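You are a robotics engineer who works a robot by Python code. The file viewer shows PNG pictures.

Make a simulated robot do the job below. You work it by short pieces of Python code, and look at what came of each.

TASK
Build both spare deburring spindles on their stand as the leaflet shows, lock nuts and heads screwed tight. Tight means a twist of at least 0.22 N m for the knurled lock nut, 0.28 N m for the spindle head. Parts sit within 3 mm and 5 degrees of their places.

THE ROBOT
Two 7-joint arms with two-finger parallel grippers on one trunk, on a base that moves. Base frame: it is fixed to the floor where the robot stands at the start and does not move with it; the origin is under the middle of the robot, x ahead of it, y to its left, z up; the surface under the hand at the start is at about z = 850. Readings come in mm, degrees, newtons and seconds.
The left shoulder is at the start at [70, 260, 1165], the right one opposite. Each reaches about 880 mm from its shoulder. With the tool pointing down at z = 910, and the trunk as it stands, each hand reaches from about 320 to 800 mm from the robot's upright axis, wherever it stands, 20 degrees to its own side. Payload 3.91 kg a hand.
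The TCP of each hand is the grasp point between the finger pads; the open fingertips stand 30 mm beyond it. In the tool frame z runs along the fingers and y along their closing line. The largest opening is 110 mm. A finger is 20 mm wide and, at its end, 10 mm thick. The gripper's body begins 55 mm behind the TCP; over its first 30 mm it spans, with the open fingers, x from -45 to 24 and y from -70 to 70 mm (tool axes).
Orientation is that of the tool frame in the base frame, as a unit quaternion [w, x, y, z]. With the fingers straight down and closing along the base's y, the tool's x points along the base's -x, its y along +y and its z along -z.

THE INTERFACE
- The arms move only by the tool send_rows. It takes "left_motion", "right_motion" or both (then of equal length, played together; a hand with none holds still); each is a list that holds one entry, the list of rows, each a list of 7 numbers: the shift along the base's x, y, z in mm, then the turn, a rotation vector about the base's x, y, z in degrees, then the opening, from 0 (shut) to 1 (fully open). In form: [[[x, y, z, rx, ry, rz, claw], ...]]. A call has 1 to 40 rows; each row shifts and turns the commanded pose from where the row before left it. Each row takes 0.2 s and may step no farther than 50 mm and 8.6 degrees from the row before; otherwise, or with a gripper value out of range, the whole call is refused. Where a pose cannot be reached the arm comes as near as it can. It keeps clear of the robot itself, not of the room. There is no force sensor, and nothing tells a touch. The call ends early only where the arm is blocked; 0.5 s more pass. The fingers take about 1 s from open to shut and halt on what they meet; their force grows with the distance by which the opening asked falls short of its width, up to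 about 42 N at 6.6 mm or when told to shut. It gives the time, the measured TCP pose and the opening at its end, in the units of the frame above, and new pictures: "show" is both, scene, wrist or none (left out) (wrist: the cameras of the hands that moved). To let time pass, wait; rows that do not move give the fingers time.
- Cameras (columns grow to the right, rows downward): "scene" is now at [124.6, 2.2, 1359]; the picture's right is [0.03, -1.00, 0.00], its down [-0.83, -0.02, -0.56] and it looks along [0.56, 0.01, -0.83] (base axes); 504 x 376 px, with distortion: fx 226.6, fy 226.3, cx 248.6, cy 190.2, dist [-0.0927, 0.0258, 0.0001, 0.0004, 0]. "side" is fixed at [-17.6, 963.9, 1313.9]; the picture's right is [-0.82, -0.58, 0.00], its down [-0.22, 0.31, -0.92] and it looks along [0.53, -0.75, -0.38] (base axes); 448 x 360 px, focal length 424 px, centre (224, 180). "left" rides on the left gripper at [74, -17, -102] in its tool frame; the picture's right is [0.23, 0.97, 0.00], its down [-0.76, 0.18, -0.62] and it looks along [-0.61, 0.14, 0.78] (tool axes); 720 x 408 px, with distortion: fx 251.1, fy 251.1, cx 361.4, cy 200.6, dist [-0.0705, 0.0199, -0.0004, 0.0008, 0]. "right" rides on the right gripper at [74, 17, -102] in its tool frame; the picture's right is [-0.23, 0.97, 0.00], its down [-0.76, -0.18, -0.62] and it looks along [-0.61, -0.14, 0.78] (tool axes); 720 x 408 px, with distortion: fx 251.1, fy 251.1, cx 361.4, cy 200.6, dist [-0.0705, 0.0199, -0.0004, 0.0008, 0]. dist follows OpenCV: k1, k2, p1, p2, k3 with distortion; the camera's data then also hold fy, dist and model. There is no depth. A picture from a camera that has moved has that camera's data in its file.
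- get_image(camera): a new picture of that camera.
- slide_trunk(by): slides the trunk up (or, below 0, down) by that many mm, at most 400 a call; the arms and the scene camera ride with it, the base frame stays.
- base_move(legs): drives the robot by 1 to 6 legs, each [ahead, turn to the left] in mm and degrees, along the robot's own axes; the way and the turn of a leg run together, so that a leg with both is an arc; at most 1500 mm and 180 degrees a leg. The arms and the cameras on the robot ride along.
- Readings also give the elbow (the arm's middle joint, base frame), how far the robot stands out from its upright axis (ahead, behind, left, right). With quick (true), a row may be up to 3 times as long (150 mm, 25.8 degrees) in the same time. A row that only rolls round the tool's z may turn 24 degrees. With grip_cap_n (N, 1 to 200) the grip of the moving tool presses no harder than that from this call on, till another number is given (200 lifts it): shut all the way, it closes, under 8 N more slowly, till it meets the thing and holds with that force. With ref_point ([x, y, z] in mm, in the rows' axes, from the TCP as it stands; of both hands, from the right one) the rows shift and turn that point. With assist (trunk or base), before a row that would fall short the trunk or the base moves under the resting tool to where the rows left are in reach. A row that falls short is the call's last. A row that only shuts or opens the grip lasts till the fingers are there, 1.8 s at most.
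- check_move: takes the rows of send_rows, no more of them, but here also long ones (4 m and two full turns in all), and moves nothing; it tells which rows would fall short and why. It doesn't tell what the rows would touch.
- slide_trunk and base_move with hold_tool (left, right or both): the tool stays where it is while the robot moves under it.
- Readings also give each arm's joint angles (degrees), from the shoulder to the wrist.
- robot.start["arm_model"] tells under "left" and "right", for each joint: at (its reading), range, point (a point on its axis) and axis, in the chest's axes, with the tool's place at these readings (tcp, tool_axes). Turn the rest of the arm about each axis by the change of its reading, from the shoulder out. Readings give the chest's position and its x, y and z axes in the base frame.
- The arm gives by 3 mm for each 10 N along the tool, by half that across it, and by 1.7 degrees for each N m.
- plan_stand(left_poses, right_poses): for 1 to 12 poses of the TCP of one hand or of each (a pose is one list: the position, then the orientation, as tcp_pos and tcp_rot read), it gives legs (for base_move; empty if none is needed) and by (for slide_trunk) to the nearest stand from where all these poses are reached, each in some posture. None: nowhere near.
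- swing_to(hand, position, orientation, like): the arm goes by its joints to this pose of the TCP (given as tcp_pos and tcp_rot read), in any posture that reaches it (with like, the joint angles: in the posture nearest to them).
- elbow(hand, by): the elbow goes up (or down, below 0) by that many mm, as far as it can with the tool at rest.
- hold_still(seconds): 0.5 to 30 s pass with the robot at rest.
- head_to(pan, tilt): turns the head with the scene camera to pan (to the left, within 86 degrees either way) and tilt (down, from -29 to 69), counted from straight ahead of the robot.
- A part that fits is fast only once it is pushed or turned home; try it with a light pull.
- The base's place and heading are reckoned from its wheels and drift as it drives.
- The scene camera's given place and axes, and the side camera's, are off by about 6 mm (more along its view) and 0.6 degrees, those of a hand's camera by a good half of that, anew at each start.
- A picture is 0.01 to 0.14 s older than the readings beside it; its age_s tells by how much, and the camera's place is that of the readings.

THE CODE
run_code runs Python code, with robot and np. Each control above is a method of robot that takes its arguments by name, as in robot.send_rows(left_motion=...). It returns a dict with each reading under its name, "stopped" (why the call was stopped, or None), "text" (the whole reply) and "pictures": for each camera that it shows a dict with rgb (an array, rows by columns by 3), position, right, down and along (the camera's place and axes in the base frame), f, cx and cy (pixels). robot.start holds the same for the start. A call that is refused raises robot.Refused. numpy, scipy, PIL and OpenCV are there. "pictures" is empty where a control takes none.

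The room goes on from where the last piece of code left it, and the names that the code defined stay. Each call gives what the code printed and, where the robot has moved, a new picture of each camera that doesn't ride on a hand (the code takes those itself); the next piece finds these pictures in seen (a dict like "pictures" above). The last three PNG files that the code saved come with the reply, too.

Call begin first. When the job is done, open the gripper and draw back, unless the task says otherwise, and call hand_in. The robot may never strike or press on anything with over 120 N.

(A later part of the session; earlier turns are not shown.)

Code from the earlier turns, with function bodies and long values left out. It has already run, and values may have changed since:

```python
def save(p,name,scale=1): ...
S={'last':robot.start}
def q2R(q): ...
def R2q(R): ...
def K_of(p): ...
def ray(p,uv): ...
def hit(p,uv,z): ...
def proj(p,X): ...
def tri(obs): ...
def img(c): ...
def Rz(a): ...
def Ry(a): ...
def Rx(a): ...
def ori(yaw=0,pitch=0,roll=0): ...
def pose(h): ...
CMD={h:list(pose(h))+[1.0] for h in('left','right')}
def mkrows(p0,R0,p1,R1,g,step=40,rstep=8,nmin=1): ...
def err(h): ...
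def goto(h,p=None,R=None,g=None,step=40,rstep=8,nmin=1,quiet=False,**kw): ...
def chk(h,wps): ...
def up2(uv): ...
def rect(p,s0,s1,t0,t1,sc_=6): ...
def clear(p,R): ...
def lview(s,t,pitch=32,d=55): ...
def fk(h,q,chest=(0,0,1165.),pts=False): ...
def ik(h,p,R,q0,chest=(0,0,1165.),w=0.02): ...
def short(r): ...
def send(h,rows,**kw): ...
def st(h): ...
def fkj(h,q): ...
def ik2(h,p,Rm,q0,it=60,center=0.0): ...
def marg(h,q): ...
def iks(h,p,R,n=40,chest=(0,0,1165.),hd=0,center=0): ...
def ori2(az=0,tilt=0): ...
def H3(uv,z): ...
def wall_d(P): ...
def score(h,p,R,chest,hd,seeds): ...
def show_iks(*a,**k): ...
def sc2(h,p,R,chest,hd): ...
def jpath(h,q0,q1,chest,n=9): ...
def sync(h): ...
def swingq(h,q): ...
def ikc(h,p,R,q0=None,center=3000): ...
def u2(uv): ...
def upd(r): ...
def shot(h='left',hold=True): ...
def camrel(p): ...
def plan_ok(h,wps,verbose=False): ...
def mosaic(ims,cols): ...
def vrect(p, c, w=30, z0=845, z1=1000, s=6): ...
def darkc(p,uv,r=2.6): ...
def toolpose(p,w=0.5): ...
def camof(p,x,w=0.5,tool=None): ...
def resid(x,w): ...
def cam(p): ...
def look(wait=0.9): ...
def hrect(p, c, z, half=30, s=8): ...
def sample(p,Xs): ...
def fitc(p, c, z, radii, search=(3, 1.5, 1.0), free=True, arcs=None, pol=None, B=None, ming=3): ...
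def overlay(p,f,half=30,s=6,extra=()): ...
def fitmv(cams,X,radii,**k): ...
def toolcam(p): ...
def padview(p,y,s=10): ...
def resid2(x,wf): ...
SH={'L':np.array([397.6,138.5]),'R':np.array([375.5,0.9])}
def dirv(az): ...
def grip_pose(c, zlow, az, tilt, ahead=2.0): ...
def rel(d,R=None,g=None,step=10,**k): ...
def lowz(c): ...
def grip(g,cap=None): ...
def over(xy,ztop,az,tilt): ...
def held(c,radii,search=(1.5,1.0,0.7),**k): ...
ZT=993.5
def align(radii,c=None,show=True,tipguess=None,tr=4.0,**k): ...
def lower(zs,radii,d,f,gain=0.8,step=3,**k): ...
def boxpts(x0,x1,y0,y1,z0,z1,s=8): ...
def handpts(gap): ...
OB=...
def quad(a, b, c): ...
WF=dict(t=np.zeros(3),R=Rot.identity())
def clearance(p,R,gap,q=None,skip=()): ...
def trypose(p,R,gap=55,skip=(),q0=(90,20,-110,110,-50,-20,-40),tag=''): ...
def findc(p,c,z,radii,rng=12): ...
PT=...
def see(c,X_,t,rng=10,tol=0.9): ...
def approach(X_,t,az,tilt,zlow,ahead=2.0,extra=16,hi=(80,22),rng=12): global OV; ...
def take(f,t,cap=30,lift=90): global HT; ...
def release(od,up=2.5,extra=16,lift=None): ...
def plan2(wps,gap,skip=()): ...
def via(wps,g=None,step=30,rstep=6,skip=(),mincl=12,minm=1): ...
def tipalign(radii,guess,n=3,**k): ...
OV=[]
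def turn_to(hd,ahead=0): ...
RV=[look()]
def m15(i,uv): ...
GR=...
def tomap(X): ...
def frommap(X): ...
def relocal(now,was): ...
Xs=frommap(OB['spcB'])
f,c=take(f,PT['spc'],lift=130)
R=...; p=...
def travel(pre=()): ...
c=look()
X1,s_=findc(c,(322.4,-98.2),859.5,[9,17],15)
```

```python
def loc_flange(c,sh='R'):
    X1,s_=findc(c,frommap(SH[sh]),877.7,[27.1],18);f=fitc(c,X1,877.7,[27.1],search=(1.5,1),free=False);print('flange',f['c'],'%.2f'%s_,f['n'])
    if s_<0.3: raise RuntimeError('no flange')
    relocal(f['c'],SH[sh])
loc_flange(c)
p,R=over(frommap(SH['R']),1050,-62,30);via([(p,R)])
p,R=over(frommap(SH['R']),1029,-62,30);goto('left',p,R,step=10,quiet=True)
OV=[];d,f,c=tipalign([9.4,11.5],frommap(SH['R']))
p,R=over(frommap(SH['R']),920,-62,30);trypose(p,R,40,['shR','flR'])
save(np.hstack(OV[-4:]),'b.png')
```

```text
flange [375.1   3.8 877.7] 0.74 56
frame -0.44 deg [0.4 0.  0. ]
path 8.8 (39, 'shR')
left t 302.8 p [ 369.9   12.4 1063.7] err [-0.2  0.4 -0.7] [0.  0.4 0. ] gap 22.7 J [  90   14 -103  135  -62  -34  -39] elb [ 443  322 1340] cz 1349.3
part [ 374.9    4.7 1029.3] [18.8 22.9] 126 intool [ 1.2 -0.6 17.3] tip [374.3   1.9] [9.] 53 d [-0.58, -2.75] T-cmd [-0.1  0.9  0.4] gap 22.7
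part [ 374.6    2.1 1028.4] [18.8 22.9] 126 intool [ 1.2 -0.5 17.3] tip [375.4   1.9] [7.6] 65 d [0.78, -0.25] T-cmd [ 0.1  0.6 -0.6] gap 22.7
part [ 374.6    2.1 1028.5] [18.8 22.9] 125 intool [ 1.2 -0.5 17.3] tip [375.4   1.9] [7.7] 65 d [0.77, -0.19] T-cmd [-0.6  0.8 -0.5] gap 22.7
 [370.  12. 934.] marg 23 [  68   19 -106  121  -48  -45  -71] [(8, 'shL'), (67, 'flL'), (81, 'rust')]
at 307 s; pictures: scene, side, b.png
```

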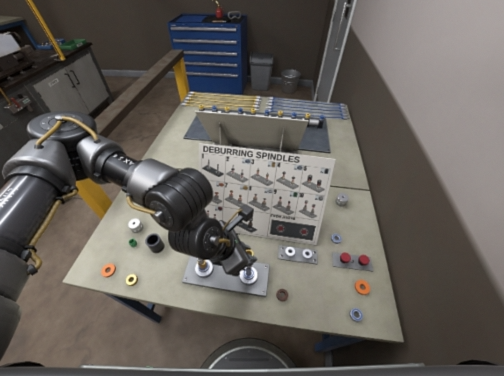

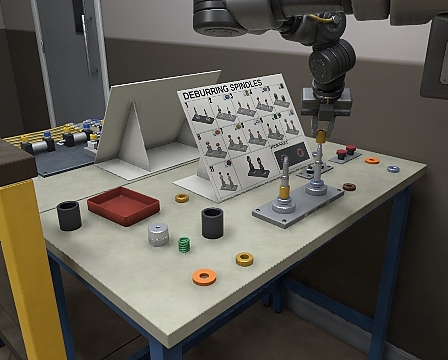

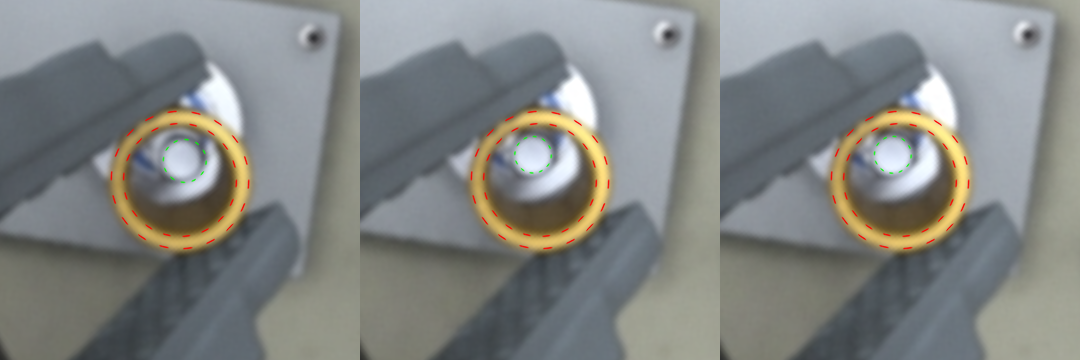

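```python
def align(radii,c=None,tipguess=None,tr=4.02,**k):
    c=look() if c is None else c
    f=held(c,radii,**k)
    g=f['c'][:2] if tipguess is None else tipguess
    cand=[fitc(c,g,ZT,[tr],search=s_,free=False,pol=pl) for s_,pl in(((1.5,0.7,0.5),None),((1.5,0.7,0.5),[-1]),((0.7,0.5),None))]
    ft=max(cand,key=lambda x:x['n'])
    d=ft['c'][:2]-f['c'][:2]
    print('part',f['c'],f['n'],'intool',c['R'].inv().apply(f['c']-c['T']),'tip',ft['c'][:2],ft['n'],'d',np.round(d,2).tolist(),'T-cmd',c['T']-CMD['left'][0],'gap',c['gap'])
    OV.append(overlay(c,f,s=6,extra=[(hit(c,proj(c,ft['c'])[0],f['c'][2]),tr*(c['position'][2]-f['c'][2])/(c['position'][2]-ZT))]))
    if ft['n']<40: d=d*0
    return d,f,c
OV=[];d,f,c=lower([1003,982,973,963,945,929,923,919.5],[9.4,11.5],d,f,gain=0.6,step=4)
save(np.hstack(OV[-4:]),'b.png')
```

```text
part [ 376.     2.  1003.5] 127 intool [ 1.2 -0.5 17.3] tip [376.    2.5] 67 d [-0.05, 0.51] T-cmd [ 0.4  0.8 -0. ] gap 22.7
part [376.1   2.7 981.7] 122 intool [ 1.2 -0.5 17.2] tip [375.6   2.2] 69 d [-0.47, -0.46] T-cmd [ 0.5  1.2 -0.3] gap 22.7
part [375.4   2.9 972.6] 117 intool [ 1.2 -0.4 17.2] tip [375.2   2.5] 72 d [-0.19, -0.42] T-cmd [ 0.2  1.7 -0.7] gap 22.7
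part [375.7   1.6 963.5] 107 intool [ 1.2 -0.5 17.3] tip [375.1   1.5] 72 d [-0.54, -0.05] T-cmd [ 0.6  0.6 -0.2] gap 22.7
part [374.8   2.  945.2] 91 intool [ 1.2 -0.3 17.3] tip [374.9   2. ] 72 d [0.08, -0.03] T-cmd [0.2 1.2 0. ] gap 22.7
part [374.1   3.1 928.1] 90 intool [ 1.2 -0.2 17.3] tip [374.5   2.9] 71 d [0.4, -0.25] T-cmd [-0.5  2.4 -0.8] gap 22.7
part [375.7   1.9 924.3] 95 intool [ 1.2 -0.2 17.2] tip [375.4   1.9] 72 d [-0.24, 0.06] T-cmd [0.9 1.2 0.5] gap 22.7
part [375.1   2.8 922.7] 94 intool [ 1.2 -0.4 17.2] tip [375.    2.9] 72 d [-0.06, 0.12] T-cmd [0.1 2.  3.6] gap 22.7
!! lag or slip
at 324 s; pictures: scene, side, b.png
```

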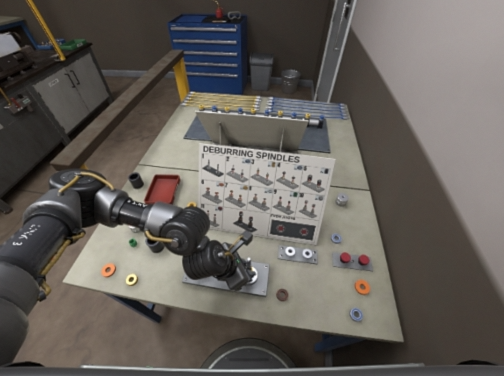

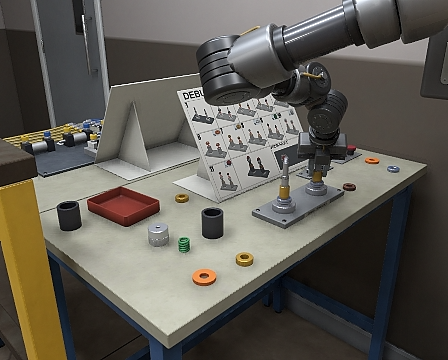

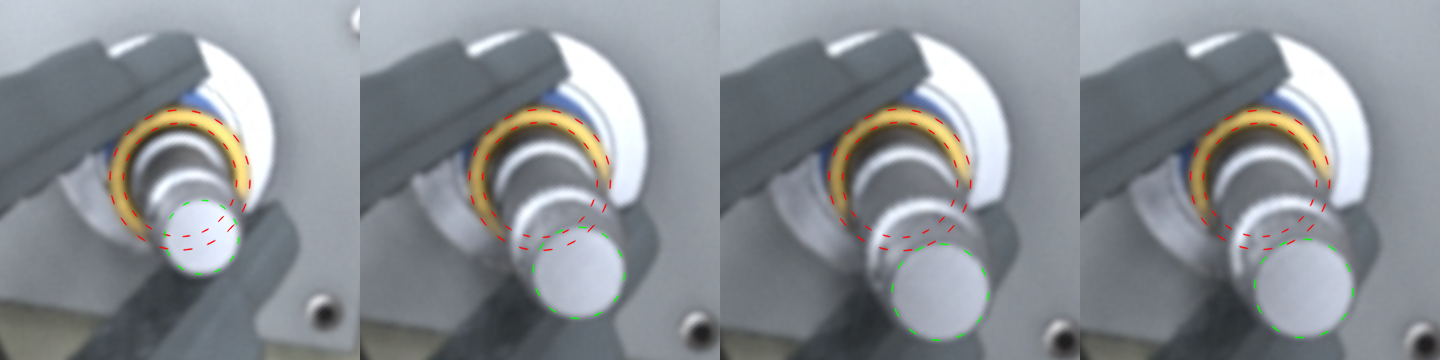

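```python
release(24,up=3)
OB['spL']=[*SH['L'],12,923];OB['spR']=[*SH['R'],12,923]
Xk,r,e,fs=fitmv(RV,(424.6,-364,877.6),[15.5],search=(2,1));print('stone',Xk,2*r,e);RST=r[0]
def loc_mark(c,name,z,radii):
    X1,s_=findc(c,frommap(OB[name]),z,radii,20);f=fitc(c,X1,z,radii,search=(1.5,1),free=False);print(name,f['c'],'%.2f'%s_,f['n'])
    if s_<0.3: save(c,'a.png',2);raise RuntimeError('no mark')
    relocal(f['c'],OB[name])
def to_right(hd=-40,pre=()):
    travel(pre);turn_to(hd);CMD['left'][0]=pose('left')[0];WF['R']=Rz(-1.2)*WF['R']
    c=look();loc_mark(c,'st1',877.7,[RST]);return c
def to_left(pre=(),hd=1):
    travel(pre);turn_to(hd);CMD['left'][0]=pose('left')[0];WF['R']=Rz(1.0)*WF['R']
    c=look();loc_flange(c);return c
c=to_right();save(c,'a.png',2)
for n in('brg3','brg2'):
  for az in(-120,-100,-85,-70,-55):
    p,R=grip_pose(frommap(OB[n]),851.2,az,30);trypose(p,R,50,[n],tag='%s %d'%(n,az))
```

```text
gap 40.1
left t 327.9 p [ 371.1   11.2 1052.8] err [ 1.   2.1 -2.2] [-0.   0.3 -0.1] gap 40.1 J [  88   14 -103  134  -62  -35  -40] elb [ 445  321 1329] cz 1349.4
stone [ 424.8 -363.6  878.1] [32.1] [0.14167375192331283, 0.14030529420678717, 0.10804675413966222]
path 9.5 (45, 'shR')
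left t 329.2 p [ 422.1   88.9 1116.4] err [-0.4  1.1  1.4] [ 0.   0.2 -0. ] gap 40.1 J [ 94  34 -96 131 -57 -10 -71] elb [ 397  449 1369] cz 1349.2
base [2.9 5.6 0.3] -> [  2.4   0.1 -39. ] None [] [476.0, 284.0, 515.0, 324.0]
left t 332.9 p [ 383.  -198.5 1114.9] err [ 3.9  3.5 -0.1] [ 0.2  0.1 -0.6] gap 40.1 J [ 94  34 -96 131 -57 -10 -72] elb [ 593   95 1369] cz 1350.4
st1 [ 432.4 -302.5  877.7] 0.68 41
frame -1.34 deg [ 1.  -0.7  0. ]
brg3 -120 [ 516. -289.  882.] marg 38 [  72   22 -109   71  -35    8 -121] [(-32, 'leaf'), (26, 'st1'), (43, 'w2')]
brg3 -100 [ 513. -288.  882.] marg 43 [  69   25 -104   80  -34  -10 -103] [(-3, 'leaf'), (23, 'st1'), (38, 'w2')]
brg3 -85 [ 511. -288.  882.] marg 45 [  67   25 -102   85  -35  -22  -89] [(0, 'leaf'), (20, 'st1'), (46, 'w2')]
brg3 -70 [ 509. -288.  882.] marg 46 [  66   23 -101   87  -38  -33  -73] [(0, 'leaf'), (16, 'st1'), (52, 'st2')]
brg3 -55 [ 507. -289.  882.] marg 40 [  66   20 -101   87  -44  -42  -54] [(0, 'leaf'), (15, 'st1'), (50, 'st2')]
brg2 -120 [ 271. -294.  882.] marg 34 [  63   11 -105   99  -40  -28 -101] [(29, 'orB'), (57, 'table'), (63, 'st1')]
brg2 -100 [ 268. -293.  882.] marg 33 [  60   10 -103  103  -43  -44  -81] [(27, 'orB'), (57, 'table'), (89, 'st1')]
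brg2 -85 [ 266. -293.  882.] marg 29 [  59    6 -103  103  -49  -54  -61] [(27, 'orB'), (57, 'table'), (97, 'shR')]
brg2 -70 [ 264. -293.  882.] marg 21 [  61   -1 -106  101  -63  -59  -31] [(32, 'orB'), (57, 'table'), (108, 'st1')]
brg2 -55 [ 262. -294.  882.] marg 7 [  64  -10 -112   96  -77  -57    2] [(40, 'orB'), (57, 'table'), (105, 'wall')]
at 334 s; pictures: scene, side, a.png
```

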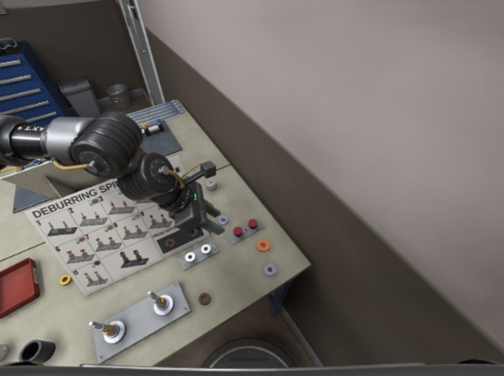

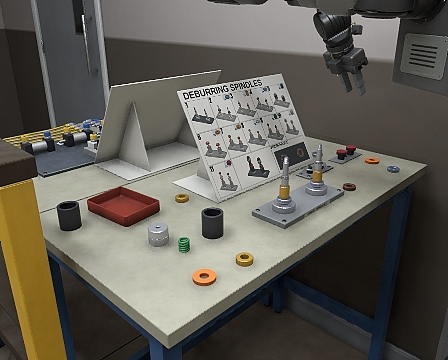

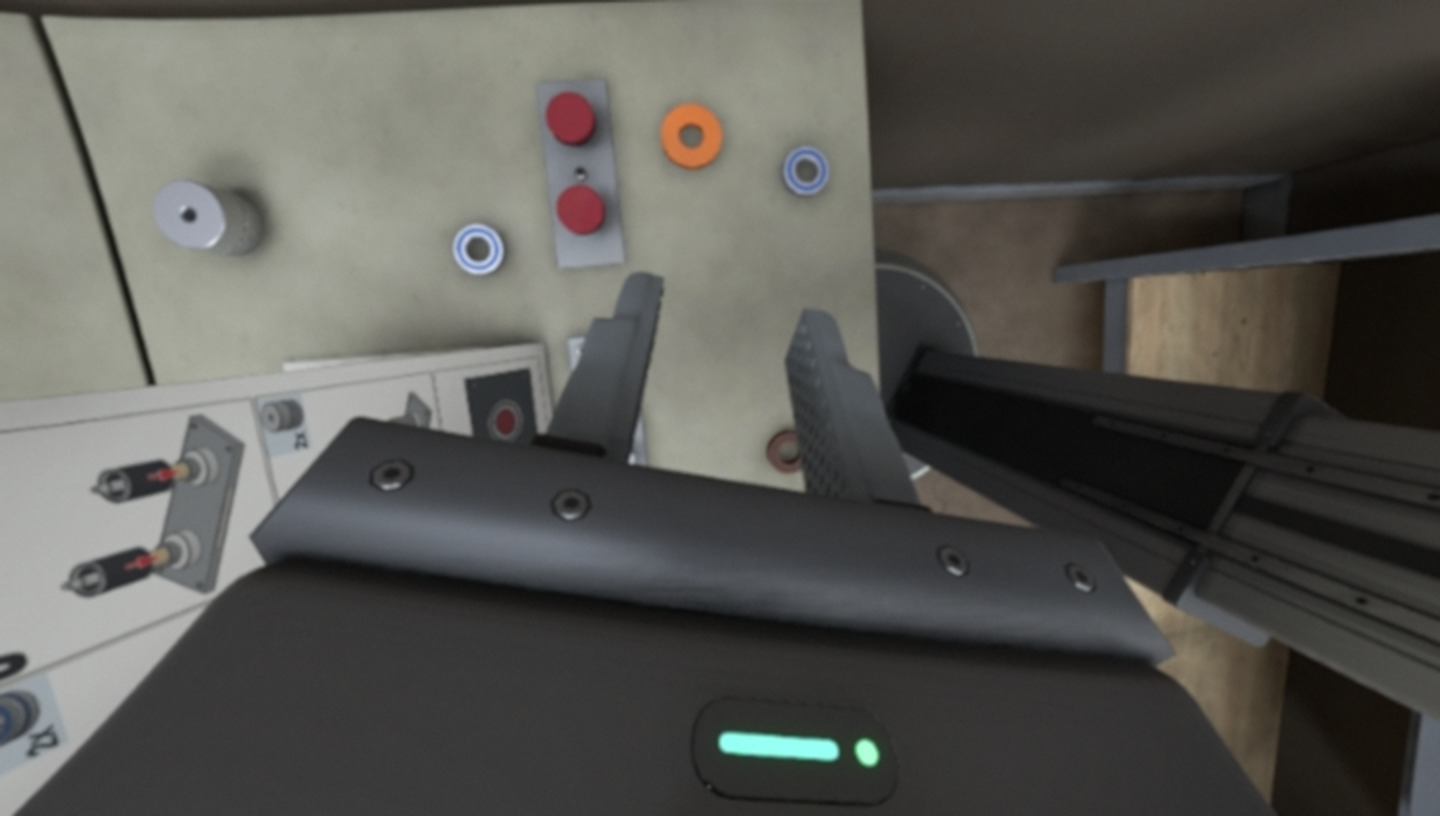

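```python
for tl in(30,20,10):
  for az in(-70,-55,-40,-25,-10):
    p,R=grip_pose(frommap(OB['brg3']),851.2,az,tl);trypose(p,R,50,['brg3'],tag='%d %d'%(tl,az))
```

```text
30 -70 [ 509. -288.  882.] marg 46 [  66   23 -101   87  -38  -33  -73] [(0, 'leaf'), (16, 'st1'), (52, 'st2')]
30 -55 [ 507. -289.  882.] marg 40 [  66   20 -101   87  -44  -42  -54] [(0, 'leaf'), (15, 'st1'), (50, 'st2')]
30 -40 [ 506. -291.  882.] marg 30 [  68   14 -102   84  -54  -46  -32] [(0, 'leaf'), (21, 'st1'), (46, 'st2')]
30 -25 [ 504. -293.  882.] marg 20 [  70    7 -107   78  -64  -45   -7] [(10, 'leaf'), (28, 'st1'), (34, 'st2')]
30 -10 [ 504. -295.  882.] marg 11 [  70    1 -106   69  -73  -43   10] [(26, 'leaf'), (28, 'st1'), (28, 'st2')]
20 -70 [ 511. -294.  883.] marg 35 [  72   17 -104   79  -49  -23  -65] [(0, 'leaf'), (17, 'st1'), (49, 'st2')]
20 -55 [ 510. -294.  883.] marg 31 [  72   14 -105   79  -53  -28  -47] [(0, 'leaf'), (20, 'st1'), (49, 'st2')]
20 -40 [ 510. -294.  883.] marg 27 [  73   11 -106   77  -57  -30  -28] [(0, 'leaf'), (28, 'st1'), (47, 'st2')]
20 -25 [ 509. -295.  883.] marg 22 [  74    6 -110   73  -62  -29  -10] [(2, 'leaf'), (38, 'st1'), (42, 'st2')]
20 -10 [ 509. -296.  883.] marg 16 [  74    2 -109   67  -68  -27    6] [(13, 'leaf'), (40, 'st1'), (40, 'st2')]
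10 -70 [ 513. -299.  882.] marg 28 [  76    9 -109   68  -56  -10  -62] [(1, 'leaf'), (19, 'st1'), (47, 'st2')]
10 -55 [ 514. -298.  882.] marg 26 [  76    8 -110   68  -58  -12  -46] [(0, 'leaf'), (24, 'st1'), (49, 'st2')]
10 -40 [ 514. -298.  882.] marg 24 [  76    7 -110   67  -60  -13  -30] [(3, 'leaf'), (34, 'st1'), (48, 'st2')]
10 -25 [ 514. -297.  882.] marg 22 [  76    5 -111   65  -62  -13  -14] [(2, 'leaf'), (45, 'st1'), (51, 'st2')]
10 -10 [ 515. -297.  882.] marg 20 [  76    3 -111   62  -64  -12    0] [(2, 'leaf'), (51, 'st1'), (51, 'st2')]
at 334 s; pictures: none, as the robot has not moved
```

```python
Xs=frommap(OB['brg3']);p,R=grip_pose(Xs,851.2,-14,30)
for dz in(0,25,50,80,110): trypose(p+[0,0,dz],R,50,['brg3'],q0=(70,5,-106,72,-70,-43,5))
via([((450,-290,1040),ori2(-50,28)),(p+[0,0,80],R)],g=49/110)
f,c=approach(Xs,PT['brg'],-14,30,851.2,extra=14,hi=(70,22))
save(c,'a.png',2);save(np.hstack(OV[-4:]),'b.png')
```

```text
[ 504. -294.  882.] marg 12 [  69    3 -103   72  -72  -46    4] [(22, 'leaf'), (28, 'st1'), (28, 'st2')]
 [ 504. -294.  907.] marg 9 [  73    3 -105   76  -75  -42   10] [(26, 'leaf'), (48, 'st1'), (53, 'st2')]
 [ 504. -294.  932.] marg 6 [  77    3 -107   79  -78  -39   15] [(28, 'leaf'), (61, 'st1'), (69, 'st2')]
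 [ 504. -294.  962.] marg 5 [  82    3 -109   83  -79  -34   20] [(35, 'leaf'), (78, 'st1'), (85, 'st2')]
 [ 504. -294.  992.] marg 5 [  88    2 -112   87  -79  -29   24] [(40, 'leaf'), (100, 'st1'), (106, 'st2')]
path 7.6 (36, 'leaf')
left t 338.0 p [ 504.8 -294.1  962. ] err [ 0.9  0.1 -0.2] [-0.1  0.2 -0.7] gap 49.1 J [  87    0 -119   85  -72  -28   23] elb [ 496  -98 1317] cz 1350.2
  seen [ 513.3 -295.4  859.5] score 0.89 d [18.  33.8] n 143 T-cmd [ 0.6 -0.5 -0.7]
  seen [ 513.4 -295.3  859.5] score 0.90 d [18.1 33.6] n 144 T-cmd [ 1.3 -0.6 -0.4]
  seen [ 512.9 -296.   859.5] score 0.90 d [18.2 33.7] n 140 T-cmd [ 1.1 -0.3  0.6]
  to go [-0.3 -1.  -1. ]
  seen [ 513.5 -296.1  859.5] score 0.90 d [18.2 33.5] n 140 T-cmd [ 1.5 -0.6 -0.5]
  to go [0.2 0.2 0.7]
at 345 s; pictures: scene, side, a.png, b.png
```

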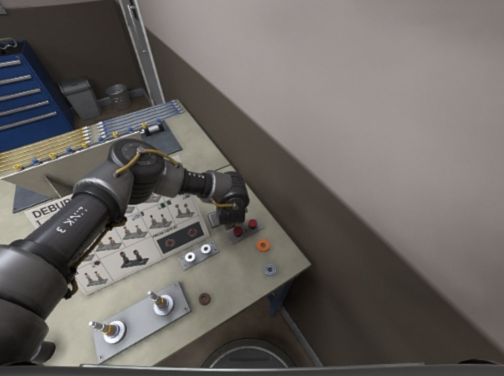

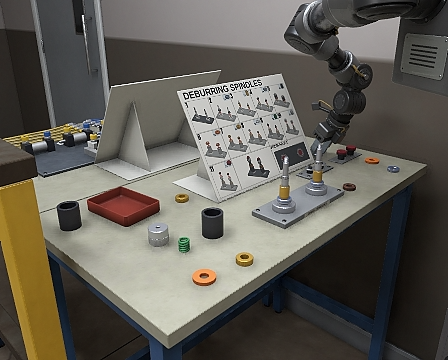

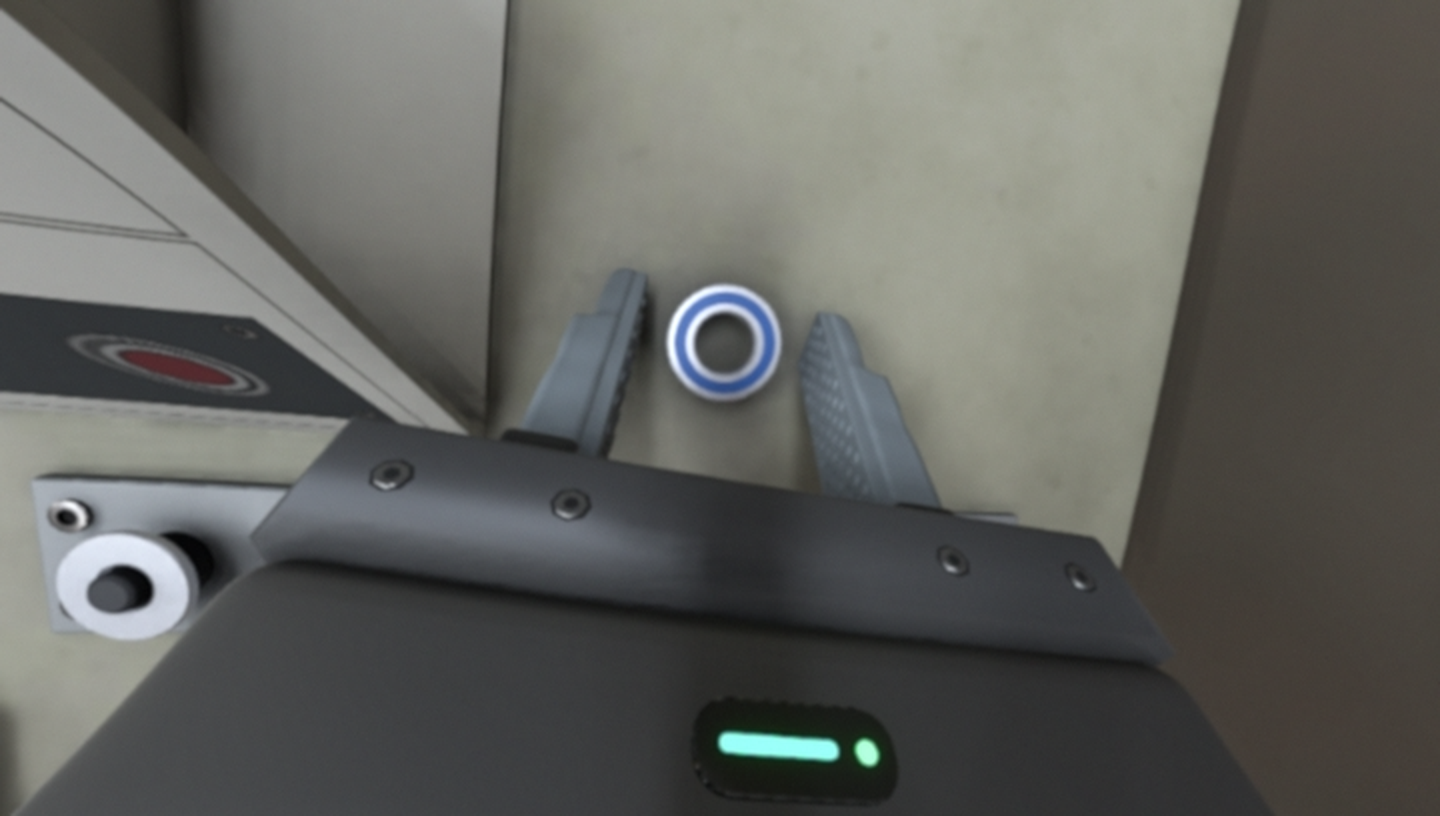

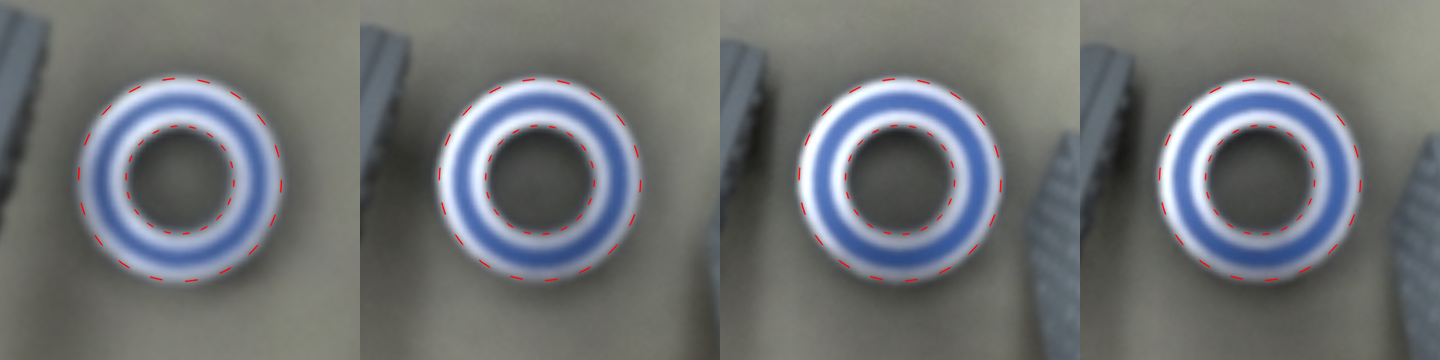

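```python
WV2=c
f,c=take(f,PT['brg'],lift=80);del OB['brg3']
c=to_left([((450,-290,1040),ori2(-50,30))])
def bring(sh,az,tilt,h,radii,pre=(),**k):
    global OV
    xy=frommap(SH[sh]);p,R=over(xy,ZT+h+30,az,tilt);via(list(pre)+[(p,R)])
    p,R=over(xy,ZT+h+6,az,tilt);goto('left',p,R,step=10,quiet=True)
    OV=[];o=tipalign(radii,xy,**k);save(np.hstack(OV[-4:]),'b.png');return o
d,f,c=bring('L',-80,30,10,[9.4,16.7])
```

```text
gap 39.1
gap 33.4
in tool [-4.4 -0.6 23.7] [18.1 33.6] 136
in tool [-4.4 -0.6 23.7] [18.7 33.1] 136 33.4
path 10.5 (53, 'leaf')
left t 354.9 p [ 379.  -203.7 1115.1] err [ 0.2 -1.   0.1] [-0.1  0.1 -0.5] gap 33.3 J [ 103   31 -109  131  -45  -10  -70] elb [ 584   82 1416] cz 1346.3
base [  2.4   0.1 -39.1] -> [-0.4 -0.3 -0.1] None [] [476.0, 284.0, 505.0, 324.0]
left t 358.6 p [ 422.8   79.4 1114.5] err [ 3.1  0.4 -0.5] [-0.   0.1 -0.4] gap 33.3 J [ 103   31 -109  131  -45  -10  -70] elb [ 403  432 1414] cz 1346.4
flange [375.4   3.  877.7] 0.69 53
frame -0.32 deg [0.1 0.  0. ]
path 10.1 (32, 'shL')
left t 360.9 p [ 396.2  148.9 1055.7] err [ 1.4  0.4 -0.5] [-0.  -0.  -0.3] gap 33.3 J [  94   44 -113  134  -43  -13  -90] elb [ 361  504 1358] cz 1346.4
part [ 397.9  141.6 1009.3] 138 intool [-4.4 -0.7 23.7] tip [397.  141.4] 69 d [-0.84, -0.19] T-cmd [ 1.   0.9 -0.2] gap 33.3
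part [ 396.6  141.1 1008.7] 139 intool [-4.4 -0.6 23.7] tip [396.6 140.8] 72 d [0.06, -0.3] T-cmd [ 0.5  0.6 -0.8] gap 33.3
at 364 s; pictures: scene, side, b.png
```

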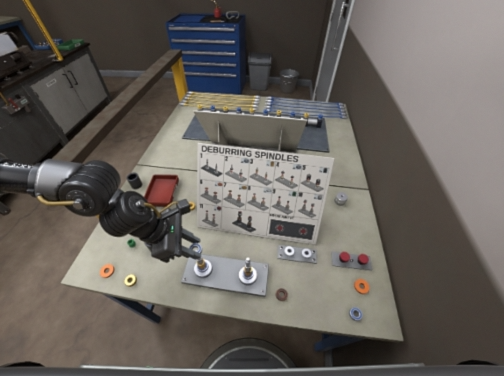

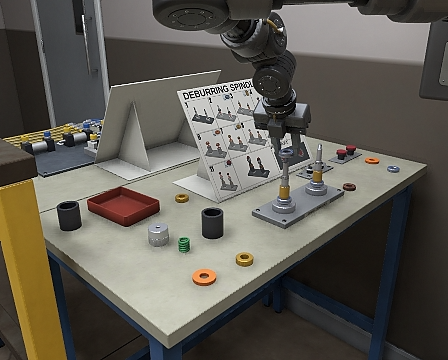

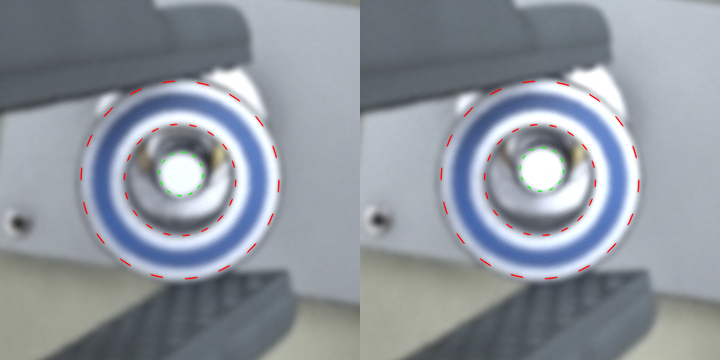

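```python
OV=[];d,f,c=lower([985,963,954,946,937,932.5,929],[9.4,16.7],d,f,gain=0.6,step=4)
save(np.hstack(OV[-4:]),'b.png')
```

```text
part [395.7 141.8 985.4] 139 intool [-4.4 -0.6 23.7] tip [395.5 141.4] 69 d [-0.18, -0.41] T-cmd [-0.4  1.5 -0.5] gap 33.3
part [395.7 141.8 964.2] 126 intool [-4.4 -0.5 23.7] tip [396.  141.7] 72 d [0.35, -0.12] T-cmd [-0.2  1.7  0.7] gap 33.3
part [396.7 141.3 953.9] 120 intool [-4.4 -0.5 23.7] tip [396.4 141.3] 72 d [-0.24, 0.02] T-cmd [0.6 1.2 0.7] gap 33.3
part [396.3 141.7 945.4] 115 intool [-4.4 -0.5 23.7] tip [396.3 141.4] 72 d [0.04, -0.31] T-cmd [0.4 1.6 0.1] gap 33.3
part [397.1 140.7 937.9] 106 intool [-4.4 -0.5 23.7] tip [396.7 140.8] 72 d [-0.46, 0.17] T-cmd [1.2 0.8 1. ] gap 33.3
part [395.5 140.6 933.4] 105 intool [-4.4 -0.5 23.7] tip [395.6 140.9] 72 d [0.1, 0.24] T-cmd [-0.2  0.7  1.8] gap 33.3
part [395.8 141.  933.2] 105 intool [-4.4 -0.5 23.7] tip [395.9 141.2] 72 d [0.08, 0.22] T-cmd [0.1 1.  6. ] gap 33.4
!! lag or slip
at 377 s; pictures: scene, side, b.png
```

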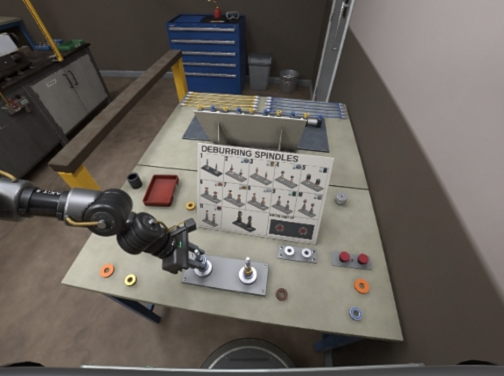

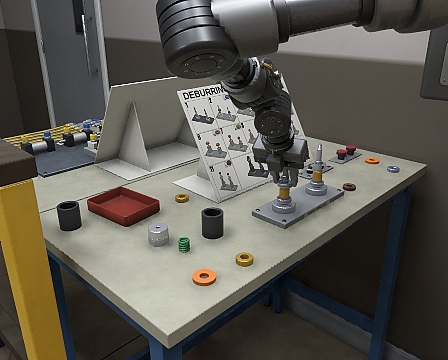

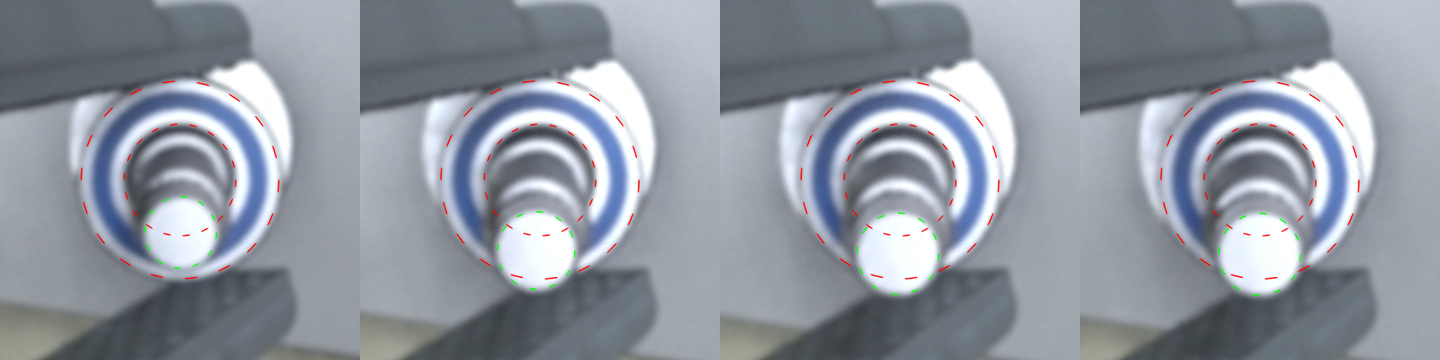

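```python
release(35,up=4.5);OB['spL'][2:]=18,934
c=to_right()
Xs=frommap(OB['brg2']);p,R=grip_pose(Xs,851.2,-105,30)
via([(p+[0,0,100],R)],g=49/110)
f,c=approach(Xs,PT['brg'],-105,30,851.2,extra=14,hi=(70,22))
save(c,'a.png',2);save(np.hstack(OV[-4:]),'b.png')
```

```text
gap 51.2
left t 381.3 p [ 394.6  148.4 1055.1] err [0.7 0.4 0.1] [ 0.2 -0.1 -0.2] gap 51.2 J [  94   44 -113  134  -43  -14  -90] elb [ 363  504 1356] cz 1349.0
path 10.3 (50, 'shL')
left t 382.7 p [ 419.7   78.8 1115.3] err [-0.  -0.2  0.3] [ 0.2  0.1 -0.5] gap 51.2 J [ 102   31 -108  131  -46  -11  -70] elb [ 401  432 1410] cz 1347.1
base [-0.4 -0.3 -0.1] -> [  0.1   0.9 -39.1] None [] [473.0, 284.0, 506.0, 324.0]
left t 386.1 p [ 378.2 -202.1 1114.8] err [ 1.7 -0.2 -0.2] [ 0.2 -0.1 -0.2] gap 51.2 J [ 102   32 -108  131  -46  -11  -70] elb [ 586   83 1413] cz 1348.1
st1 [ 434.  -300.4  877.7] 0.67 35
frame -1.64 deg [ 0.9 -0.7  0. ]
path 13.7 (92, 'brg2')
left t 389.0 p [ 269.3 -292.9  982.6] err [-1.5 -1.   0.4] [ 0.4 -0.1 -0.4] gap 49.4 J [  84    5 -112  115  -46  -34  -59] elb [ 512  -73 1296] cz 1348.1
  seen [ 267.2 -300.6  859.5] score 0.67 d [17.7 33.8] n 109 T-cmd [-0.9  0.8  1.2]
  seen [ 267.6 -301.6  859.5] score 0.73 d [17.9 33.8] n 91 T-cmd [-1.  -0.1  1.4]
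  seen [ 268.4 -301.1  859.5] score 0.74 d [18.6 34.1] n 111 T-cmd [-0.8  0.3  0.6]
  to go [0.6 0.  0.8]
at 395 s; pictures: scene, side, a.png, b.png
```

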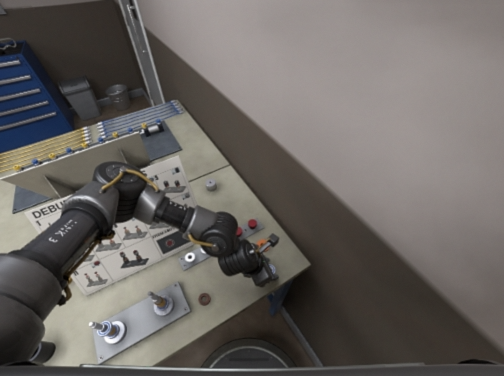

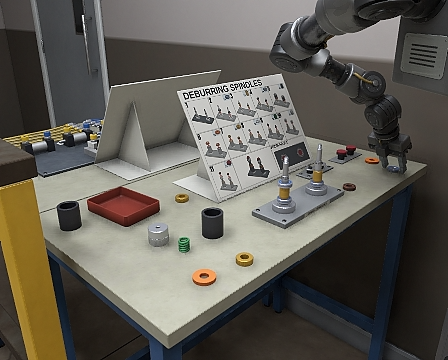

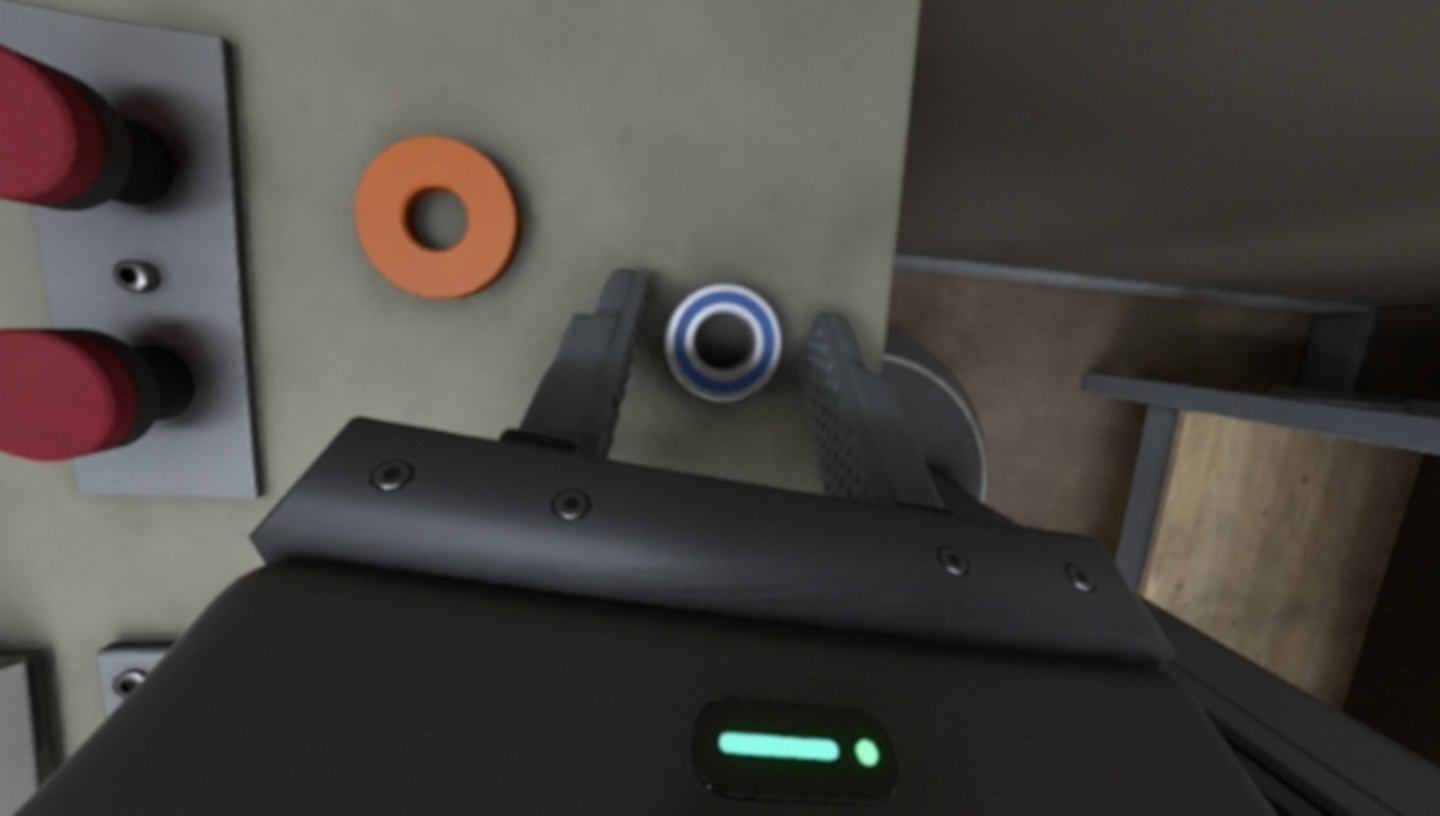

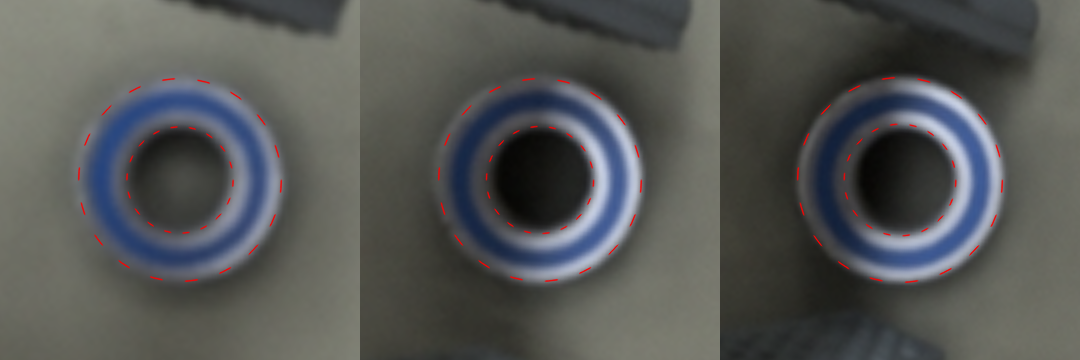

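```python
WV3=c
f,c=take(f,PT['brg'],lift=100);del OB['brg2']
c=to_left()
d,f,c=bring('R',-65,30,10,[9.4,16.7])
```

```text
gap 39.3
gap 33.4
in tool [-3.7 -0.7 22.8] [18.6 34.2] 102
in tool [-3.4 -0.6 22.9] [19.  33.3] 105 33.4
path 12.6 (114, 'wall')
left t 402.4 p [ 375.  -200.9 1115.7] err [-1.5  1.   0.7] [ 0.1 -0.  -0.2] gap 33.4 J [ 102   32 -107  132  -47  -11  -69] elb [ 587   85 1406] cz 1348.9
base [  0.1   0.9 -39.1] -> [ 0.9 -1.9  0. ] None [] [471.0, 284.0, 506.0, 324.0]
left t 405.9 p [ 419.3   80.3 1115.8] err [-1.6  2.2  0.8] [-0.1  0.  -0.5] gap 33.4 J [ 102   32 -107  132  -48  -11  -69] elb [ 403  435 1408] cz 1348.0
flange [376.3   3.8 877.7] 0.70 47
frame -0.44 deg [-0.8 -0.   0. ]
path 10.0 (31, 'shR')
left t 408.1 p [ 370.7   11.3 1054.4] err [-1.5  0.1 -0.6] [ 0.   0.1 -0.3] gap 33.4 J [  94   13 -111  134  -52  -33  -46] elb [ 447  320 1363] cz 1348.0
part [ 375.1    3.7 1010.1] 128 intool [-3.3 -0.6 23. ] tip [375.1   2.9] 69 d [-0.04, -0.75] T-cmd [-1.2  0.   0.6] gap 33.4
at 410 s; pictures: scene, side, b.png
```

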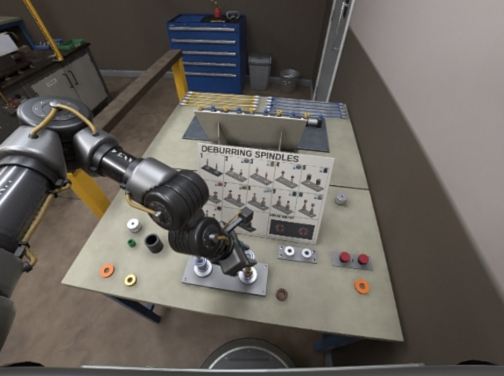

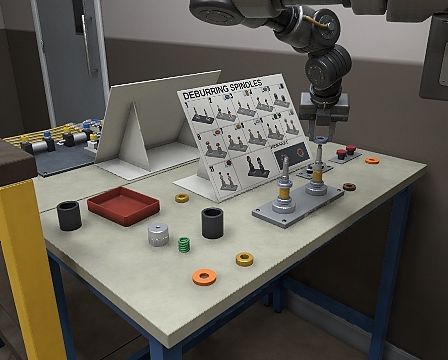

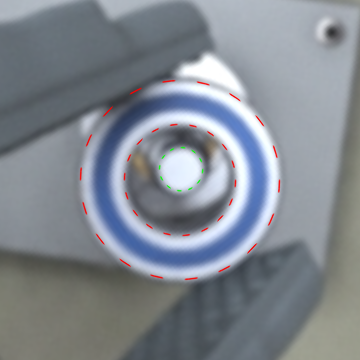

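```python
OV=[];d,f,c=lower([985,963,954,946,938,934,930.5],[9.4,16.7],d,f,gain=0.6,step=4)
save(np.hstack(OV[-4:]),'b.png')
```

```text
part [375.5   2.6 984. ] 125 intool [-3.3 -0.7 23. ] tip [375.7   2.5] 72 d [0.19, -0.05] T-cmd [-0.8 -0.6 -0.4] gap 33.4
part [375.    2.1 962.4] 130 intool [-3.4 -0.5 22.9] tip [375.4   2.3] 70 d [0.37, 0.18] T-cmd [-1.1 -1.  -1. ] gap 33.4
part [375.5   3.4 955.5] 123 intool [-3.3 -0.4 23. ] tip [375.    3.3] 72 d [-0.57, -0.12] T-cmd [-0.9  0.2  0.6] gap 33.4
part [375.7   3.7 945.2] 125 intool [-3.3 -0.4 22.9] tip [375.2   3.5] 72 d [-0.51, -0.2] T-cmd [-0.4  0.5 -0.3] gap 33.4
part [375.2   2.8 937.7] 111 intool [-3.3 -0.4 22.9] tip [375.1   2.9] 72 d [-0.03, 0.06] T-cmd [-0.6 -0.2 -0.6] gap 33.4
part [374.8   2.3 934.3] 109 intool [-3.3 -0.4 23. ] tip [375.1   2.2] 72 d [0.23, -0.07] T-cmd [-0.9 -0.8 -0.3] gap 33.4
part [375.2   2.4 934.1] 112 intool [-3.3 -0.4 23. ] tip [375.2   2.6] 72 d [0.01, 0.14] T-cmd [-0.8 -0.5  3.3] gap 33.4
!! lag or slip
at 423 s; pictures: scene, side, b.png
```

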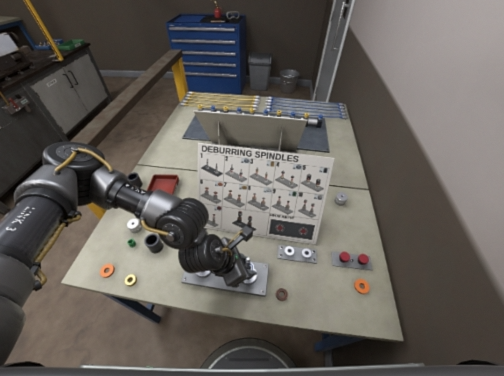

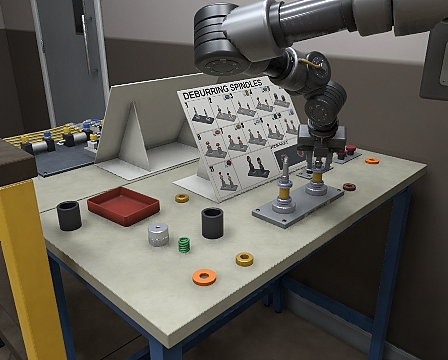

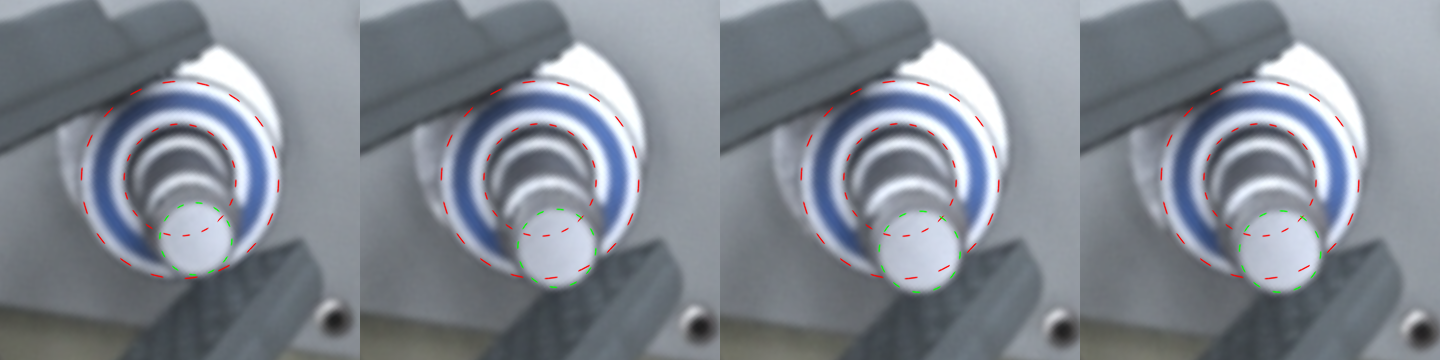

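```python
release(35,up=3.5);OB['spR'][2:]=18,934
Xs=frommap(OB['houA'])
for az in(-90,-70,-50,-30):
    p,R=grip_pose(Xs,880,az,30,3);trypose(p,R,66,['houA'],tag=az)
p,R=grip_pose(Xs,880,-60,30,3)
via([((440,200,1070),ori2(-70,30)),(p+[0,0,110],R)],g=66/110)
f,c=approach(Xs,PT['hou'],-60,30,880,ahead=3,extra=18,hi=(80,35))
save(c,'a.png',2);save(np.clip(np.hstack(OV[-4:])*2.0,0,255).astype(np.uint8),'b.png')
```

```text
gap 51.4
left t 427.3 p [ 371.8   10.7 1055.4] err [-0.2  0.   0.4] [ 0.   0.2 -0.5] gap 51.4 J [  94   14 -110  134  -52  -33  -46] elb [ 446  322 1364] cz 1346.0
-90 [478. 327. 911.] marg 29 [  76   55 -110   92  -40   15 -143] [(50, 'headA'), (59, 'sprA'), (71, 'nutA')]
-70 [474. 326. 911.] marg 43 [  69   60 -104  100  -35    2 -126] [(48, 'headA'), (56, 'sprA'), (74, 'nutA')]
-50 [472. 325. 911.] marg 36 [  64   63 -100  108  -30  -13 -108] [(42, 'sprA'), (46, 'headA'), (77, 'nutA')]
-30 [469. 322. 911.] marg 31 [ 62  62 -99 113 -29 -29 -90] [(34, 'sprA'), (52, 'headA'), (82, 'nutA')]
path 8.6 (37, 'shR')
left t 430.2 p [ 471.1  327.1 1020. ] err [-1.8  1.3 -1. ] [-0.1  0.2 -0.2] gap 66.4 J [  90   66 -113  116  -40   -2 -106] elb [ 249  592 1341] cz 1351.8
  seen [476.1 316.7 903. ] score 0.80 d [37.6 47.5] n 142 T-cmd [-1.9 -0.2 -1.2]
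  seen [477.7 316.3 903. ] score 0.80 d [37.6 47.5] n 144 T-cmd [-0.2 -1.2 -1.3]
  seen [476.2 316.6 903. ] score 0.78 d [37.7 47.7] n 144 T-cmd [-1.2 -0.6 -0.9]
  to go [-0.5 -0.4 -0.4]
at 436 s; pictures: scene, side, a.png, b.png
```

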